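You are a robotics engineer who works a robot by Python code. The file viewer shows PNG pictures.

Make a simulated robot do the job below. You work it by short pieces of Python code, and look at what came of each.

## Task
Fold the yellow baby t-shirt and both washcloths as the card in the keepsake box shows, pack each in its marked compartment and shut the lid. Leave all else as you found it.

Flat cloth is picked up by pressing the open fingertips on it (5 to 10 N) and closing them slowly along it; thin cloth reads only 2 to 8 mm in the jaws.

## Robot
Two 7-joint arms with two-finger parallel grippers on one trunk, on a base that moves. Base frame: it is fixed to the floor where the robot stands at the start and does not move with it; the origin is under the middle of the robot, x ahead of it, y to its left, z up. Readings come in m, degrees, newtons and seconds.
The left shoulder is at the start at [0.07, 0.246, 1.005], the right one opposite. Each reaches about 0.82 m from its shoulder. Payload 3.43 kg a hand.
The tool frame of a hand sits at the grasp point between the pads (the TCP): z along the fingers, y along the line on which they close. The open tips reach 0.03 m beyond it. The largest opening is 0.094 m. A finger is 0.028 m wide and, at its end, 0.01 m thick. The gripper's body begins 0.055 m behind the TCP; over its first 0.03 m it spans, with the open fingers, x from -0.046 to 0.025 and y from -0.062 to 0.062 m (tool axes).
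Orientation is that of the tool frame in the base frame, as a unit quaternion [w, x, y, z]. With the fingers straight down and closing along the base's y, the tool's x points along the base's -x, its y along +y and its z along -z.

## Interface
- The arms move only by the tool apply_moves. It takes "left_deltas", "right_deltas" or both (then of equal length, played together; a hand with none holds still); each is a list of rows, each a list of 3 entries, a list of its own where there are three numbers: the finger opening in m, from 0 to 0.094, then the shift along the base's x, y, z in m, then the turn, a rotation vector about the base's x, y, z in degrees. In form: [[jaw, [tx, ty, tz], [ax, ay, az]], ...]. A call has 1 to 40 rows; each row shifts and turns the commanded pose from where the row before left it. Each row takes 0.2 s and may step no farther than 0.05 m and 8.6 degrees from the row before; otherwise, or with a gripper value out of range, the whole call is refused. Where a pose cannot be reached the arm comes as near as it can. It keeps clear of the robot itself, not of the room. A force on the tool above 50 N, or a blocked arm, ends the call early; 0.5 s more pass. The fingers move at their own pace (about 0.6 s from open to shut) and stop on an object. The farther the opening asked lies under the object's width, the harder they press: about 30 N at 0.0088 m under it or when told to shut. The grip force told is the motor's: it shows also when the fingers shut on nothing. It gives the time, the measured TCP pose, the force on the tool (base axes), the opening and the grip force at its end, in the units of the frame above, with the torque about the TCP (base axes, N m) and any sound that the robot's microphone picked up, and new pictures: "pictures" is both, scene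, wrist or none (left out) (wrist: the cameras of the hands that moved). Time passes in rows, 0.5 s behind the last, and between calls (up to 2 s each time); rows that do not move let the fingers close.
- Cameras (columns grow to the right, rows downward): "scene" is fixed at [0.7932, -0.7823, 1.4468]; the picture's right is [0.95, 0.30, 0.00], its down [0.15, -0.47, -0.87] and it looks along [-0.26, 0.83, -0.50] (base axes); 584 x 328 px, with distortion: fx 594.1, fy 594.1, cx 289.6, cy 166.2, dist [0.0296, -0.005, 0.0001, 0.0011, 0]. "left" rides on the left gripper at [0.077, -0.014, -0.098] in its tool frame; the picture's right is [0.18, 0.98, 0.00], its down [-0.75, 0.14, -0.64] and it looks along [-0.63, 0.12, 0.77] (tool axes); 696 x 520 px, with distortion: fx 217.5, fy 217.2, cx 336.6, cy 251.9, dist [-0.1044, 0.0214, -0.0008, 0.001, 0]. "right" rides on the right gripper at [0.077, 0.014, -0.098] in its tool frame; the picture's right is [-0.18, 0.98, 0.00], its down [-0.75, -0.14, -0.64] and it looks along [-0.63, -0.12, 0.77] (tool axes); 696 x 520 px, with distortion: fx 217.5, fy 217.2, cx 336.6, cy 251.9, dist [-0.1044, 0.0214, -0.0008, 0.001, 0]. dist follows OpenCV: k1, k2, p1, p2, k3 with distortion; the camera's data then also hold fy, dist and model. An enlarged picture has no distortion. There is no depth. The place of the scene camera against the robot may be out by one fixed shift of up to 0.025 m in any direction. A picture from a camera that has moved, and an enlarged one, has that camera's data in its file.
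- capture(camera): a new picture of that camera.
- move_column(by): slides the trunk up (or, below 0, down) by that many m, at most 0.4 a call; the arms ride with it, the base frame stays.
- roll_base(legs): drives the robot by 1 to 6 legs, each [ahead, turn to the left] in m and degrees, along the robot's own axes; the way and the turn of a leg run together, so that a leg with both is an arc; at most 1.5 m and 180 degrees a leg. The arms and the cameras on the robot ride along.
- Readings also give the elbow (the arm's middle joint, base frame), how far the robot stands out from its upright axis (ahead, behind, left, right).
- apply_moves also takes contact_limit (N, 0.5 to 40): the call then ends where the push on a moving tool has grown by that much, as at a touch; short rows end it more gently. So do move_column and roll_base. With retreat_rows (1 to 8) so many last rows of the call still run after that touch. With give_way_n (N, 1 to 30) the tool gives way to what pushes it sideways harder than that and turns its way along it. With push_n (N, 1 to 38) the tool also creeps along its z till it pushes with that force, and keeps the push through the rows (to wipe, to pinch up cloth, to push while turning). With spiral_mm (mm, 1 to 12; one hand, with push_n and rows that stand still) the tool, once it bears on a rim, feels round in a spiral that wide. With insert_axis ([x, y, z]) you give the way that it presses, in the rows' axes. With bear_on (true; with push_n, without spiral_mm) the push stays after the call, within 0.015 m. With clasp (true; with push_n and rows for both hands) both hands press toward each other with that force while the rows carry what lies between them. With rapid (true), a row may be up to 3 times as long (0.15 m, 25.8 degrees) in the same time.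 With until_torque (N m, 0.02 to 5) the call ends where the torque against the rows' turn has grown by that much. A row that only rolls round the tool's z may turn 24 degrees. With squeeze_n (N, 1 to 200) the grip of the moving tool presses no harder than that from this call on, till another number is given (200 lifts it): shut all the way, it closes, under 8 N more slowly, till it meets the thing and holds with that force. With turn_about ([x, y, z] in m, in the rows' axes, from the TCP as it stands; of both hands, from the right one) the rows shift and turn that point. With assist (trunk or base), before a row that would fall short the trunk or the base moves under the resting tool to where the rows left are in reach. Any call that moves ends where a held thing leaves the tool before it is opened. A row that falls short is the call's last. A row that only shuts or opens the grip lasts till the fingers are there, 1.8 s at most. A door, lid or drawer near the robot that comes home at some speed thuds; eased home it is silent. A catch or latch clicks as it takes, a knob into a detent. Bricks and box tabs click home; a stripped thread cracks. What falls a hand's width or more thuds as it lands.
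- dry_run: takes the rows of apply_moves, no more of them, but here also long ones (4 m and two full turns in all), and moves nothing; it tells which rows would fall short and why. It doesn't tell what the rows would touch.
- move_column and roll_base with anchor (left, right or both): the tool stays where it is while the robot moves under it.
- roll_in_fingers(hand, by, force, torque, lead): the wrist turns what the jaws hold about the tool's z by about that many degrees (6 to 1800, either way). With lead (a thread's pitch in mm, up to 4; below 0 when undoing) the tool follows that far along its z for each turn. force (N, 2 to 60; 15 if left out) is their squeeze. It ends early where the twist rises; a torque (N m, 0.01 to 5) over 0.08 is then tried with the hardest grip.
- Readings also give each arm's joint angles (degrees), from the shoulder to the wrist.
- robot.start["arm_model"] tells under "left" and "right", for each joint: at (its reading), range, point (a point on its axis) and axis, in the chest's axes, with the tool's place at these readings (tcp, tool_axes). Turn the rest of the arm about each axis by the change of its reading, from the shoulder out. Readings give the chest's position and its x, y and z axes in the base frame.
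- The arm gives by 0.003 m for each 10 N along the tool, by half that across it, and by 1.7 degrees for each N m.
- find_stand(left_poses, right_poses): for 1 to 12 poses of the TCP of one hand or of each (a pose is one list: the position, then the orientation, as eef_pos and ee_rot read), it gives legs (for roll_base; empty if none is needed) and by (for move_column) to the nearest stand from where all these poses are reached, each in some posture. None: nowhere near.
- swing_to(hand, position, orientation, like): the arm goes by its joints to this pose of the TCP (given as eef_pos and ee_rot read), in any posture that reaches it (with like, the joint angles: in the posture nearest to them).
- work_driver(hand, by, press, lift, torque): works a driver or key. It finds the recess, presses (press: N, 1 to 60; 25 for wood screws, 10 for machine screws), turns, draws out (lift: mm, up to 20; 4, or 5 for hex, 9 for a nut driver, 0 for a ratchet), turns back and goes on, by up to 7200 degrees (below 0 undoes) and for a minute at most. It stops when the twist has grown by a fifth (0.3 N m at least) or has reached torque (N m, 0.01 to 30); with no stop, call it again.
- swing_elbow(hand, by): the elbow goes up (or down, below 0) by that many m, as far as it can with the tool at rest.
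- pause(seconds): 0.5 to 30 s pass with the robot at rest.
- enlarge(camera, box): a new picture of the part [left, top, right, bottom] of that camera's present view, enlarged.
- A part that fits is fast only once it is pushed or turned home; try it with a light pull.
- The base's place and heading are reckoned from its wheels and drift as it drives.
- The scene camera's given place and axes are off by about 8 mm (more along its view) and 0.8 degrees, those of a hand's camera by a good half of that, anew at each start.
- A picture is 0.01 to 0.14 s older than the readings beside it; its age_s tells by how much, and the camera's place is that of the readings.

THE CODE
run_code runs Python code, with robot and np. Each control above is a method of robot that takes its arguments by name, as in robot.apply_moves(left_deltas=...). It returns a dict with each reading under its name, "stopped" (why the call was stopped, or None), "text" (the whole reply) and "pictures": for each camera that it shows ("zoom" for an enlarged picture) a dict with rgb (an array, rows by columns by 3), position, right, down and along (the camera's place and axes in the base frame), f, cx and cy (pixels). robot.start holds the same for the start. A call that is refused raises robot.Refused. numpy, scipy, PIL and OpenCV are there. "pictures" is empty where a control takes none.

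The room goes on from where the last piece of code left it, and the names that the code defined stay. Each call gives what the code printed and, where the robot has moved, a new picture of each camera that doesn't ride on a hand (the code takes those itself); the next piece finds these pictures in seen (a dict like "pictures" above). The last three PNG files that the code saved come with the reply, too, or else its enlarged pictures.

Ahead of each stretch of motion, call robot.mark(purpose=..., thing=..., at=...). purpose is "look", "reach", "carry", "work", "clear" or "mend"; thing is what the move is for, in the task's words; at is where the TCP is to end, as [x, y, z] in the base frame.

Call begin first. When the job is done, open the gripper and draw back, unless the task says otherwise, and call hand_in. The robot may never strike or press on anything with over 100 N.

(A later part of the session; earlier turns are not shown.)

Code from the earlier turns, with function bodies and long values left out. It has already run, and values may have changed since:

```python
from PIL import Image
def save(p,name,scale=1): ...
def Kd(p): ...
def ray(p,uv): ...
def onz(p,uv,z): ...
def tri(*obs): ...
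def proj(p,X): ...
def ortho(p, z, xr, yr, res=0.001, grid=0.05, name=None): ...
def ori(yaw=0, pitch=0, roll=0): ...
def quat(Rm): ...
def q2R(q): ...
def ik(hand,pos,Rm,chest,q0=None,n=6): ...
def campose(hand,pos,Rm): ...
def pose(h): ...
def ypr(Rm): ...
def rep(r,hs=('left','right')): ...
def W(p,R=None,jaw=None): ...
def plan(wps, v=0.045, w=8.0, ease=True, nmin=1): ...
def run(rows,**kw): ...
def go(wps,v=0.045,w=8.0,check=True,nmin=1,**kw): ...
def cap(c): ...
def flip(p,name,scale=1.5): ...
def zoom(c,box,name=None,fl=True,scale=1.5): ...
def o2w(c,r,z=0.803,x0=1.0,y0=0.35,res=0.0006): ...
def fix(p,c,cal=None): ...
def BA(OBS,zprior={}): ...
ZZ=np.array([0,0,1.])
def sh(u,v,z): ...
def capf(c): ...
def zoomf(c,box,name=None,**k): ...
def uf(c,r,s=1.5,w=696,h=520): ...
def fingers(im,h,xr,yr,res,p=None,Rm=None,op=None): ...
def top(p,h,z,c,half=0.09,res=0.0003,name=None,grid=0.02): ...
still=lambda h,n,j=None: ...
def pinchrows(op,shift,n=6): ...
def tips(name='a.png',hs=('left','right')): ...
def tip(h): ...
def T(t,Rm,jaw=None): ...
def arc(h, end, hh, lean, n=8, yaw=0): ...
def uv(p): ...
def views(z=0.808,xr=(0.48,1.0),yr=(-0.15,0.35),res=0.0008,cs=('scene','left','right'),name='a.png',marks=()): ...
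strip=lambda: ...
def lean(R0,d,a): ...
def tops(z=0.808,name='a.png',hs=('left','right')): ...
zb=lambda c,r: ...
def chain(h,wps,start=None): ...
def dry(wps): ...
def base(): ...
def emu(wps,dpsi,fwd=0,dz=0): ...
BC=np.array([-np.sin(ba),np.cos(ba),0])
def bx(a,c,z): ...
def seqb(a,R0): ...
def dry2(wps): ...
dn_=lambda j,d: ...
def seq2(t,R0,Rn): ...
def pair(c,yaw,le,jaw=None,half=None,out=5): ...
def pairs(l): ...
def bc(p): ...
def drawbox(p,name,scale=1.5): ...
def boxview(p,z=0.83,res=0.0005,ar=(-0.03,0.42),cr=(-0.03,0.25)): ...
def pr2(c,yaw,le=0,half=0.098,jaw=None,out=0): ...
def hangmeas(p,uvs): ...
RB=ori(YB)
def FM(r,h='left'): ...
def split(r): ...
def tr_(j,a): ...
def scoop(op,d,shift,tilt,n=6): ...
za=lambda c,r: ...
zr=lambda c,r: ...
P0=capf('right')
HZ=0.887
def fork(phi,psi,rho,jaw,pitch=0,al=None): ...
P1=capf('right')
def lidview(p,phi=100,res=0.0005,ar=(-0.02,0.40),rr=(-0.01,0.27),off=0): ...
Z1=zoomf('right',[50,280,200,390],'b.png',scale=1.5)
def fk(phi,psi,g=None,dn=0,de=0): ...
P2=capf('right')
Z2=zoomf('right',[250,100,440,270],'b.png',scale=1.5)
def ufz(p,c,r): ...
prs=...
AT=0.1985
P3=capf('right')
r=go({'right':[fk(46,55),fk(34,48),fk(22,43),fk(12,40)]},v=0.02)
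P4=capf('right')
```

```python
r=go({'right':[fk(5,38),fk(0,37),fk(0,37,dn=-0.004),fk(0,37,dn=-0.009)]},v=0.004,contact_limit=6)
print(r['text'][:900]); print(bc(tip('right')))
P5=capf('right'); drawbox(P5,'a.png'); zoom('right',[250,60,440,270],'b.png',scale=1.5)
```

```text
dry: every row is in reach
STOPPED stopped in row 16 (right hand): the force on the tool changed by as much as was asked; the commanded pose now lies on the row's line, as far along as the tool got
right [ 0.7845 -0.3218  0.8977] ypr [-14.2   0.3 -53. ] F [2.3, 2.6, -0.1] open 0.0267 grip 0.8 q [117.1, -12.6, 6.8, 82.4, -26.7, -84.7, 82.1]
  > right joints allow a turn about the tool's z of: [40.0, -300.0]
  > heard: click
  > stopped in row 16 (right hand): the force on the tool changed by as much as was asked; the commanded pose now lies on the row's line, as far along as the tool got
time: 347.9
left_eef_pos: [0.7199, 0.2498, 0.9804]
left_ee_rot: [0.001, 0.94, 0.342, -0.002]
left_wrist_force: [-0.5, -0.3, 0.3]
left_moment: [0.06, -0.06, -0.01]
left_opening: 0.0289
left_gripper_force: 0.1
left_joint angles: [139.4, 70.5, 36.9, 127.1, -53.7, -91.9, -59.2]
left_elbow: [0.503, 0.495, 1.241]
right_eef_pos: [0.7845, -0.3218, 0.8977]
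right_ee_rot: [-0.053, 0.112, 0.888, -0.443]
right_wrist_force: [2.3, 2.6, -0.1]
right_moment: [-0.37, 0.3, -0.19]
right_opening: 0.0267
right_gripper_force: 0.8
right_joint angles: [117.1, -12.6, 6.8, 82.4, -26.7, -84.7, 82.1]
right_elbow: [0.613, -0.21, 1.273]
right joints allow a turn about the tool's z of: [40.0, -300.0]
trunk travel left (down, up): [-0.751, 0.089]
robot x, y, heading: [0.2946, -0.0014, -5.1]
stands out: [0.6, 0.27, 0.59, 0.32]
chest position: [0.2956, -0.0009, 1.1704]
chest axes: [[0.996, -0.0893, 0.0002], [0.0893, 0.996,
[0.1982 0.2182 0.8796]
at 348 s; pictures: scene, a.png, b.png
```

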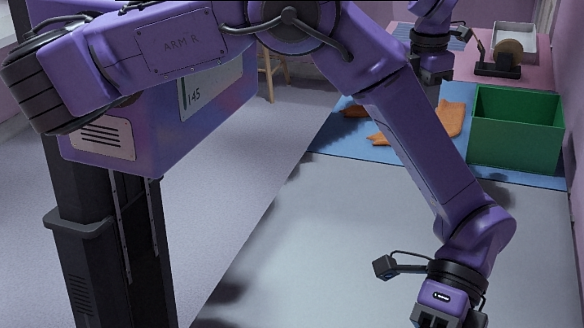

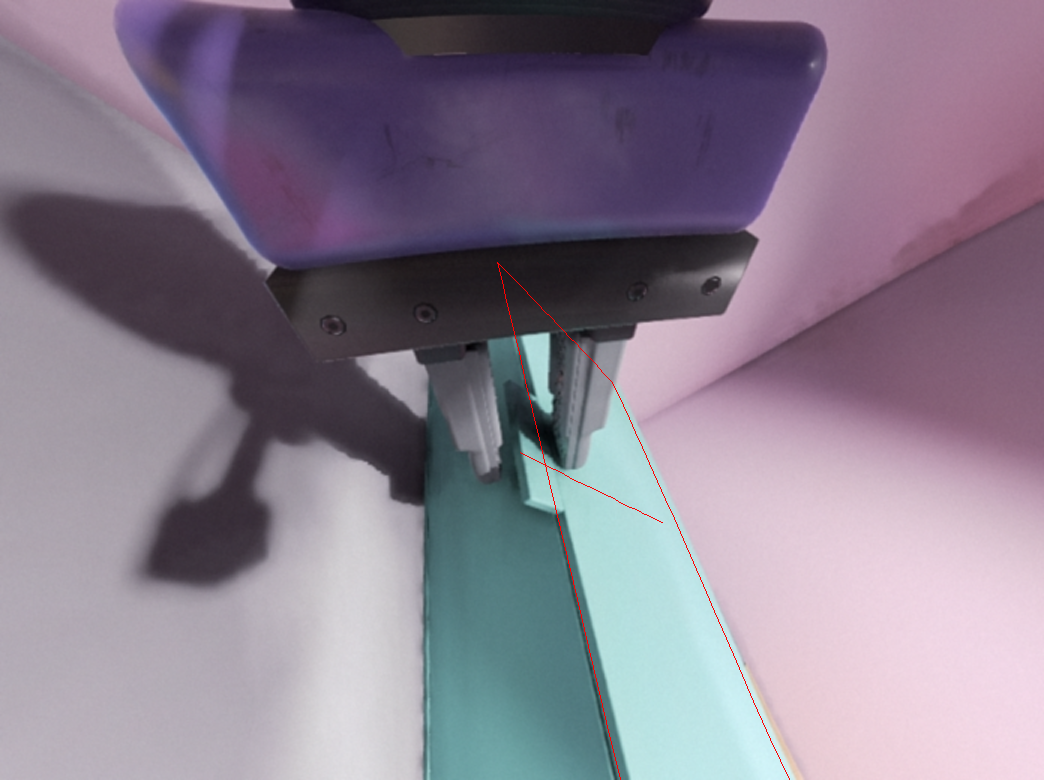

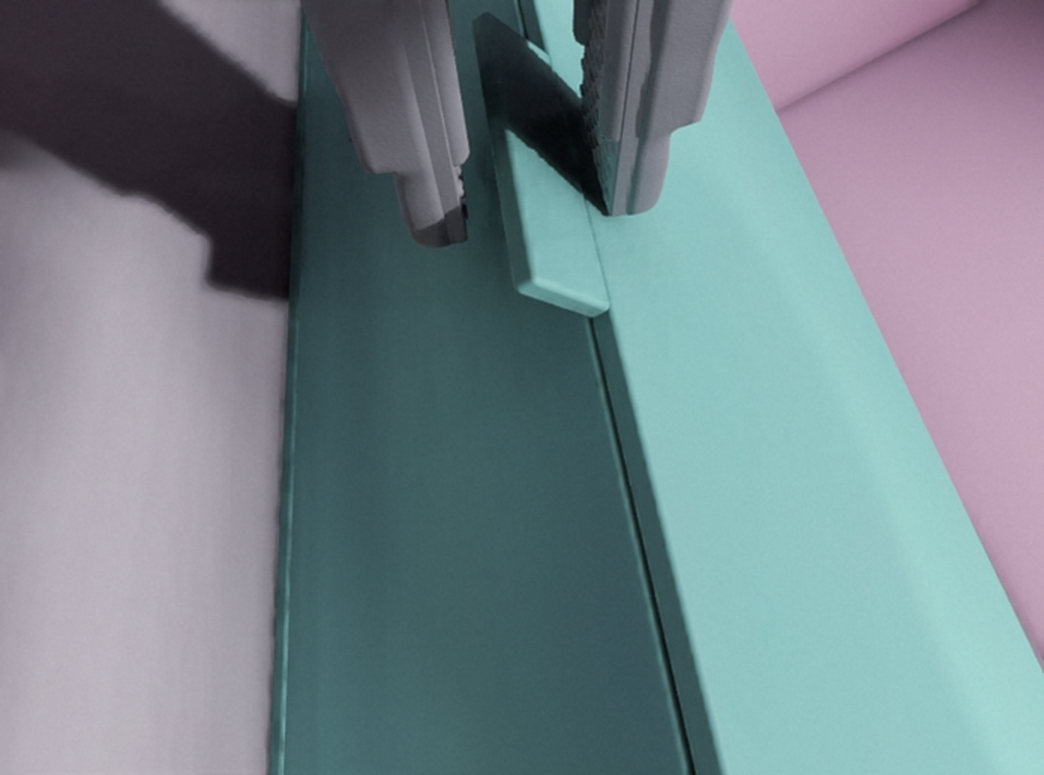

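```python
p,Rm=pose('right'); u=-Rm[:,2]
robot.mark(purpose="clear",thing="lid",at=[0.70,-0.22,1.06])
r=go({'right':[W(p+u*0.04+ZZ*0.001,Rm,0.03),W(p+u*0.085+ZZ*0.025,lean(RB,BC,45),0.05),W([0.71,-0.21,1.07],lean(RB,BC,18),0.07)]},v=0.035)
print(r['right_elbow'])
P6=capf('right'); drawbox(P6,'a.png'); flip(capf('left'),'b.png',1.3)
Image.fromarray(np.hstack([robot.start['pictures']['scene']['rgb'],cap('scene')['rgb']])).save('c.png')
```

```text
dry: every row is in reach
right [ 0.7093 -0.2101  1.0695] ypr [-13.9   0.1 -18.1] F [0.3, 1.6, -0.9] open 0.0706 grip 0.1 q [156.2, 10.6, 29.4, 111.7, -14.9, -81.1, 77.7]
  > right joints allow a turn about the tool's z of: [110.0, -320.0]
[0.479, -0.304, 1.423]
at 350 s; pictures: scene, a.png, b.png, c.png
```

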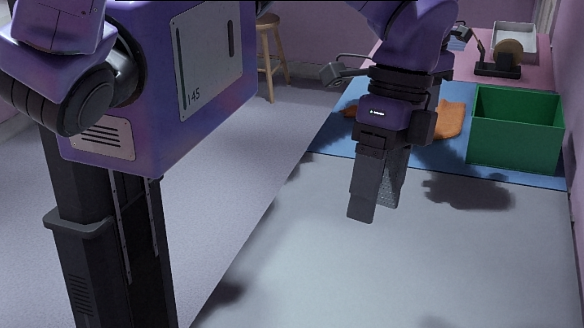

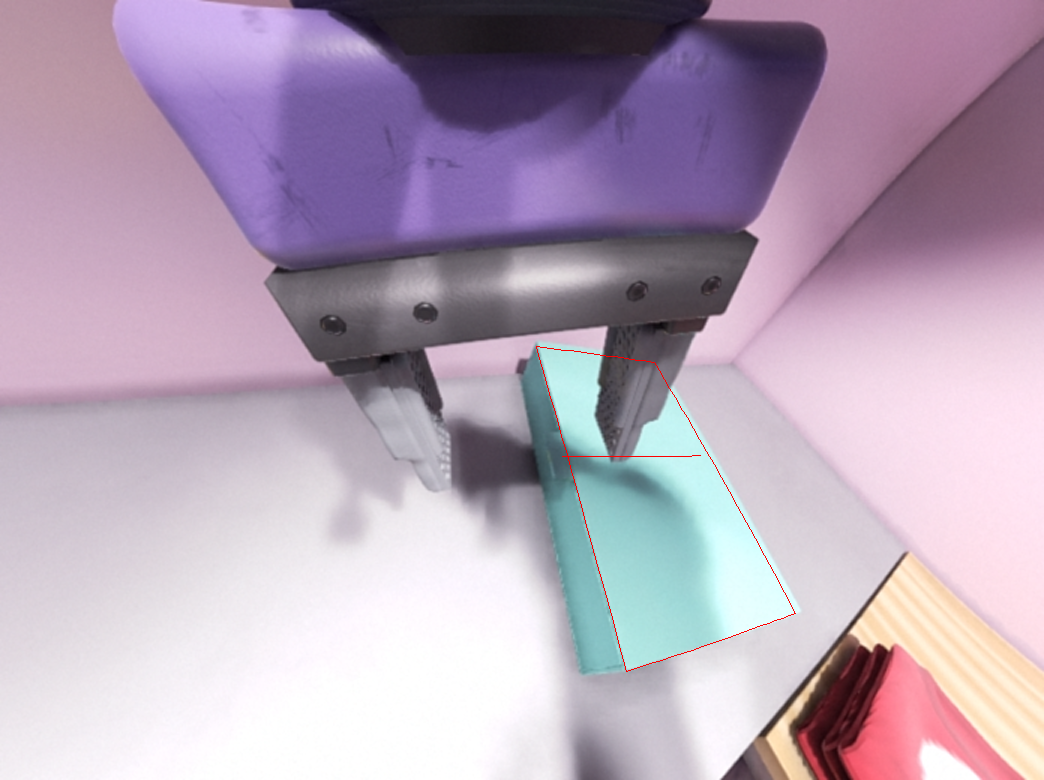

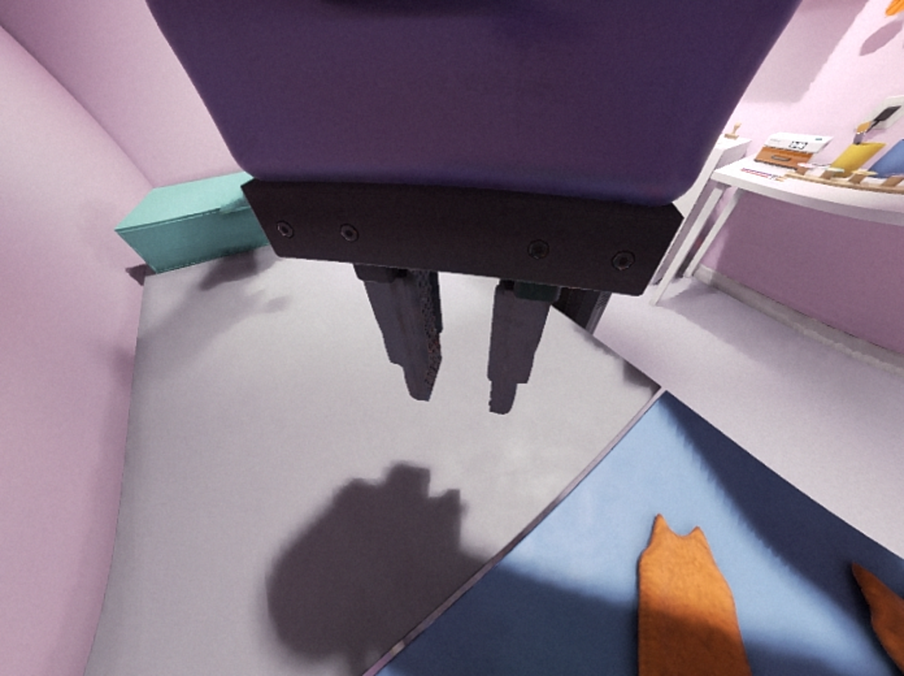

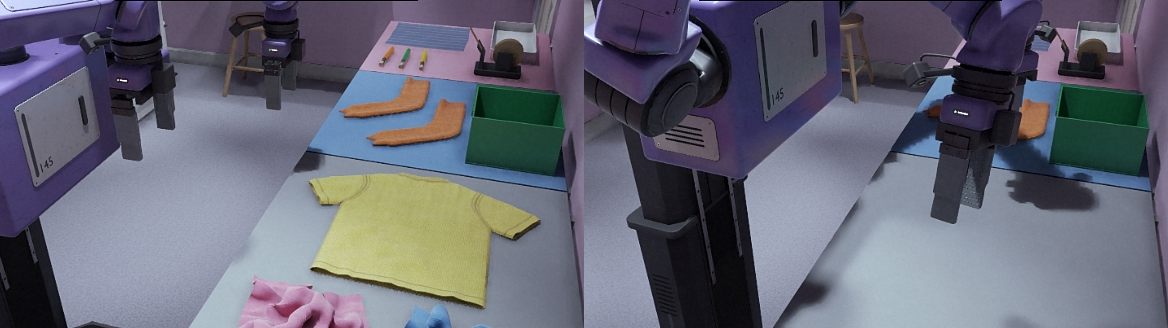

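```python
pl=capf('left'); u=proj(pl,np.array([bx(0.3,0.217,0.87)]))[0]
zoom('left',[u[0]-65,u[1]-45,u[0]+65,u[1]+45],'a.png',scale=1.3)
zoom('right',[150,60,370,300],'b.png',scale=1.3)
```

```text
at 350 s; pictures: a.png, b.png
```

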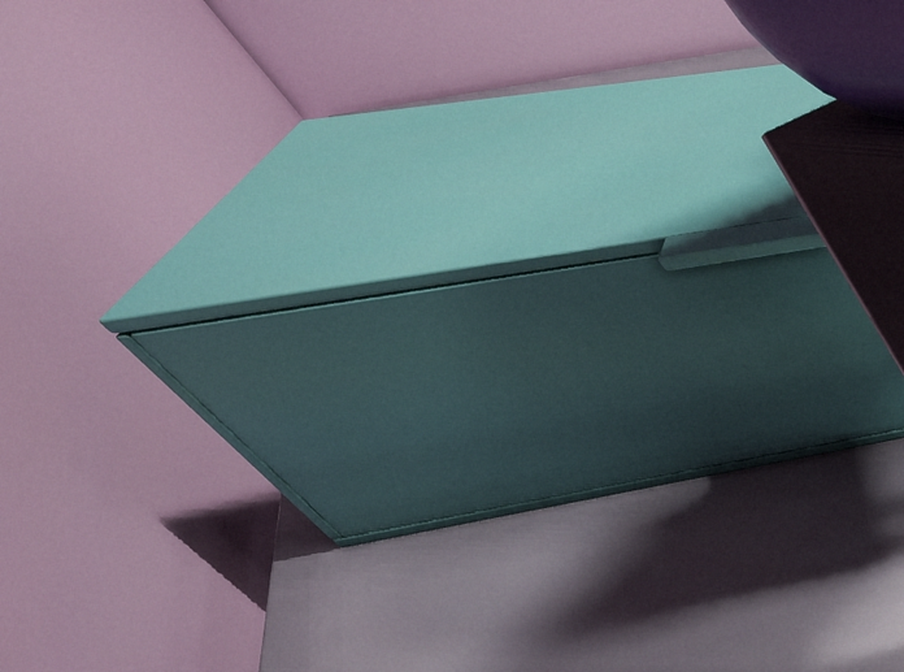

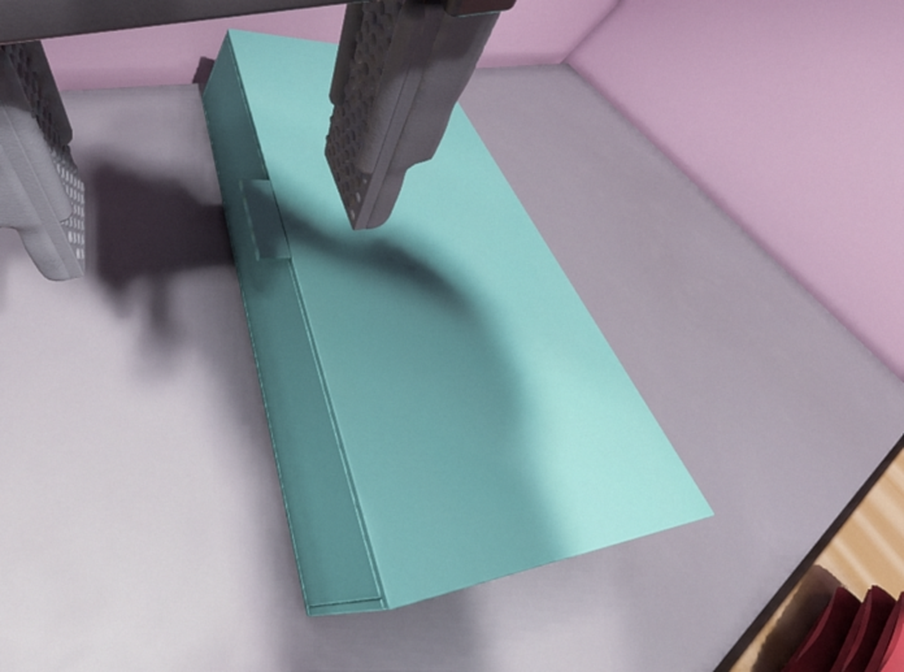

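Request:
hand_in()

```text
Handed in.
```

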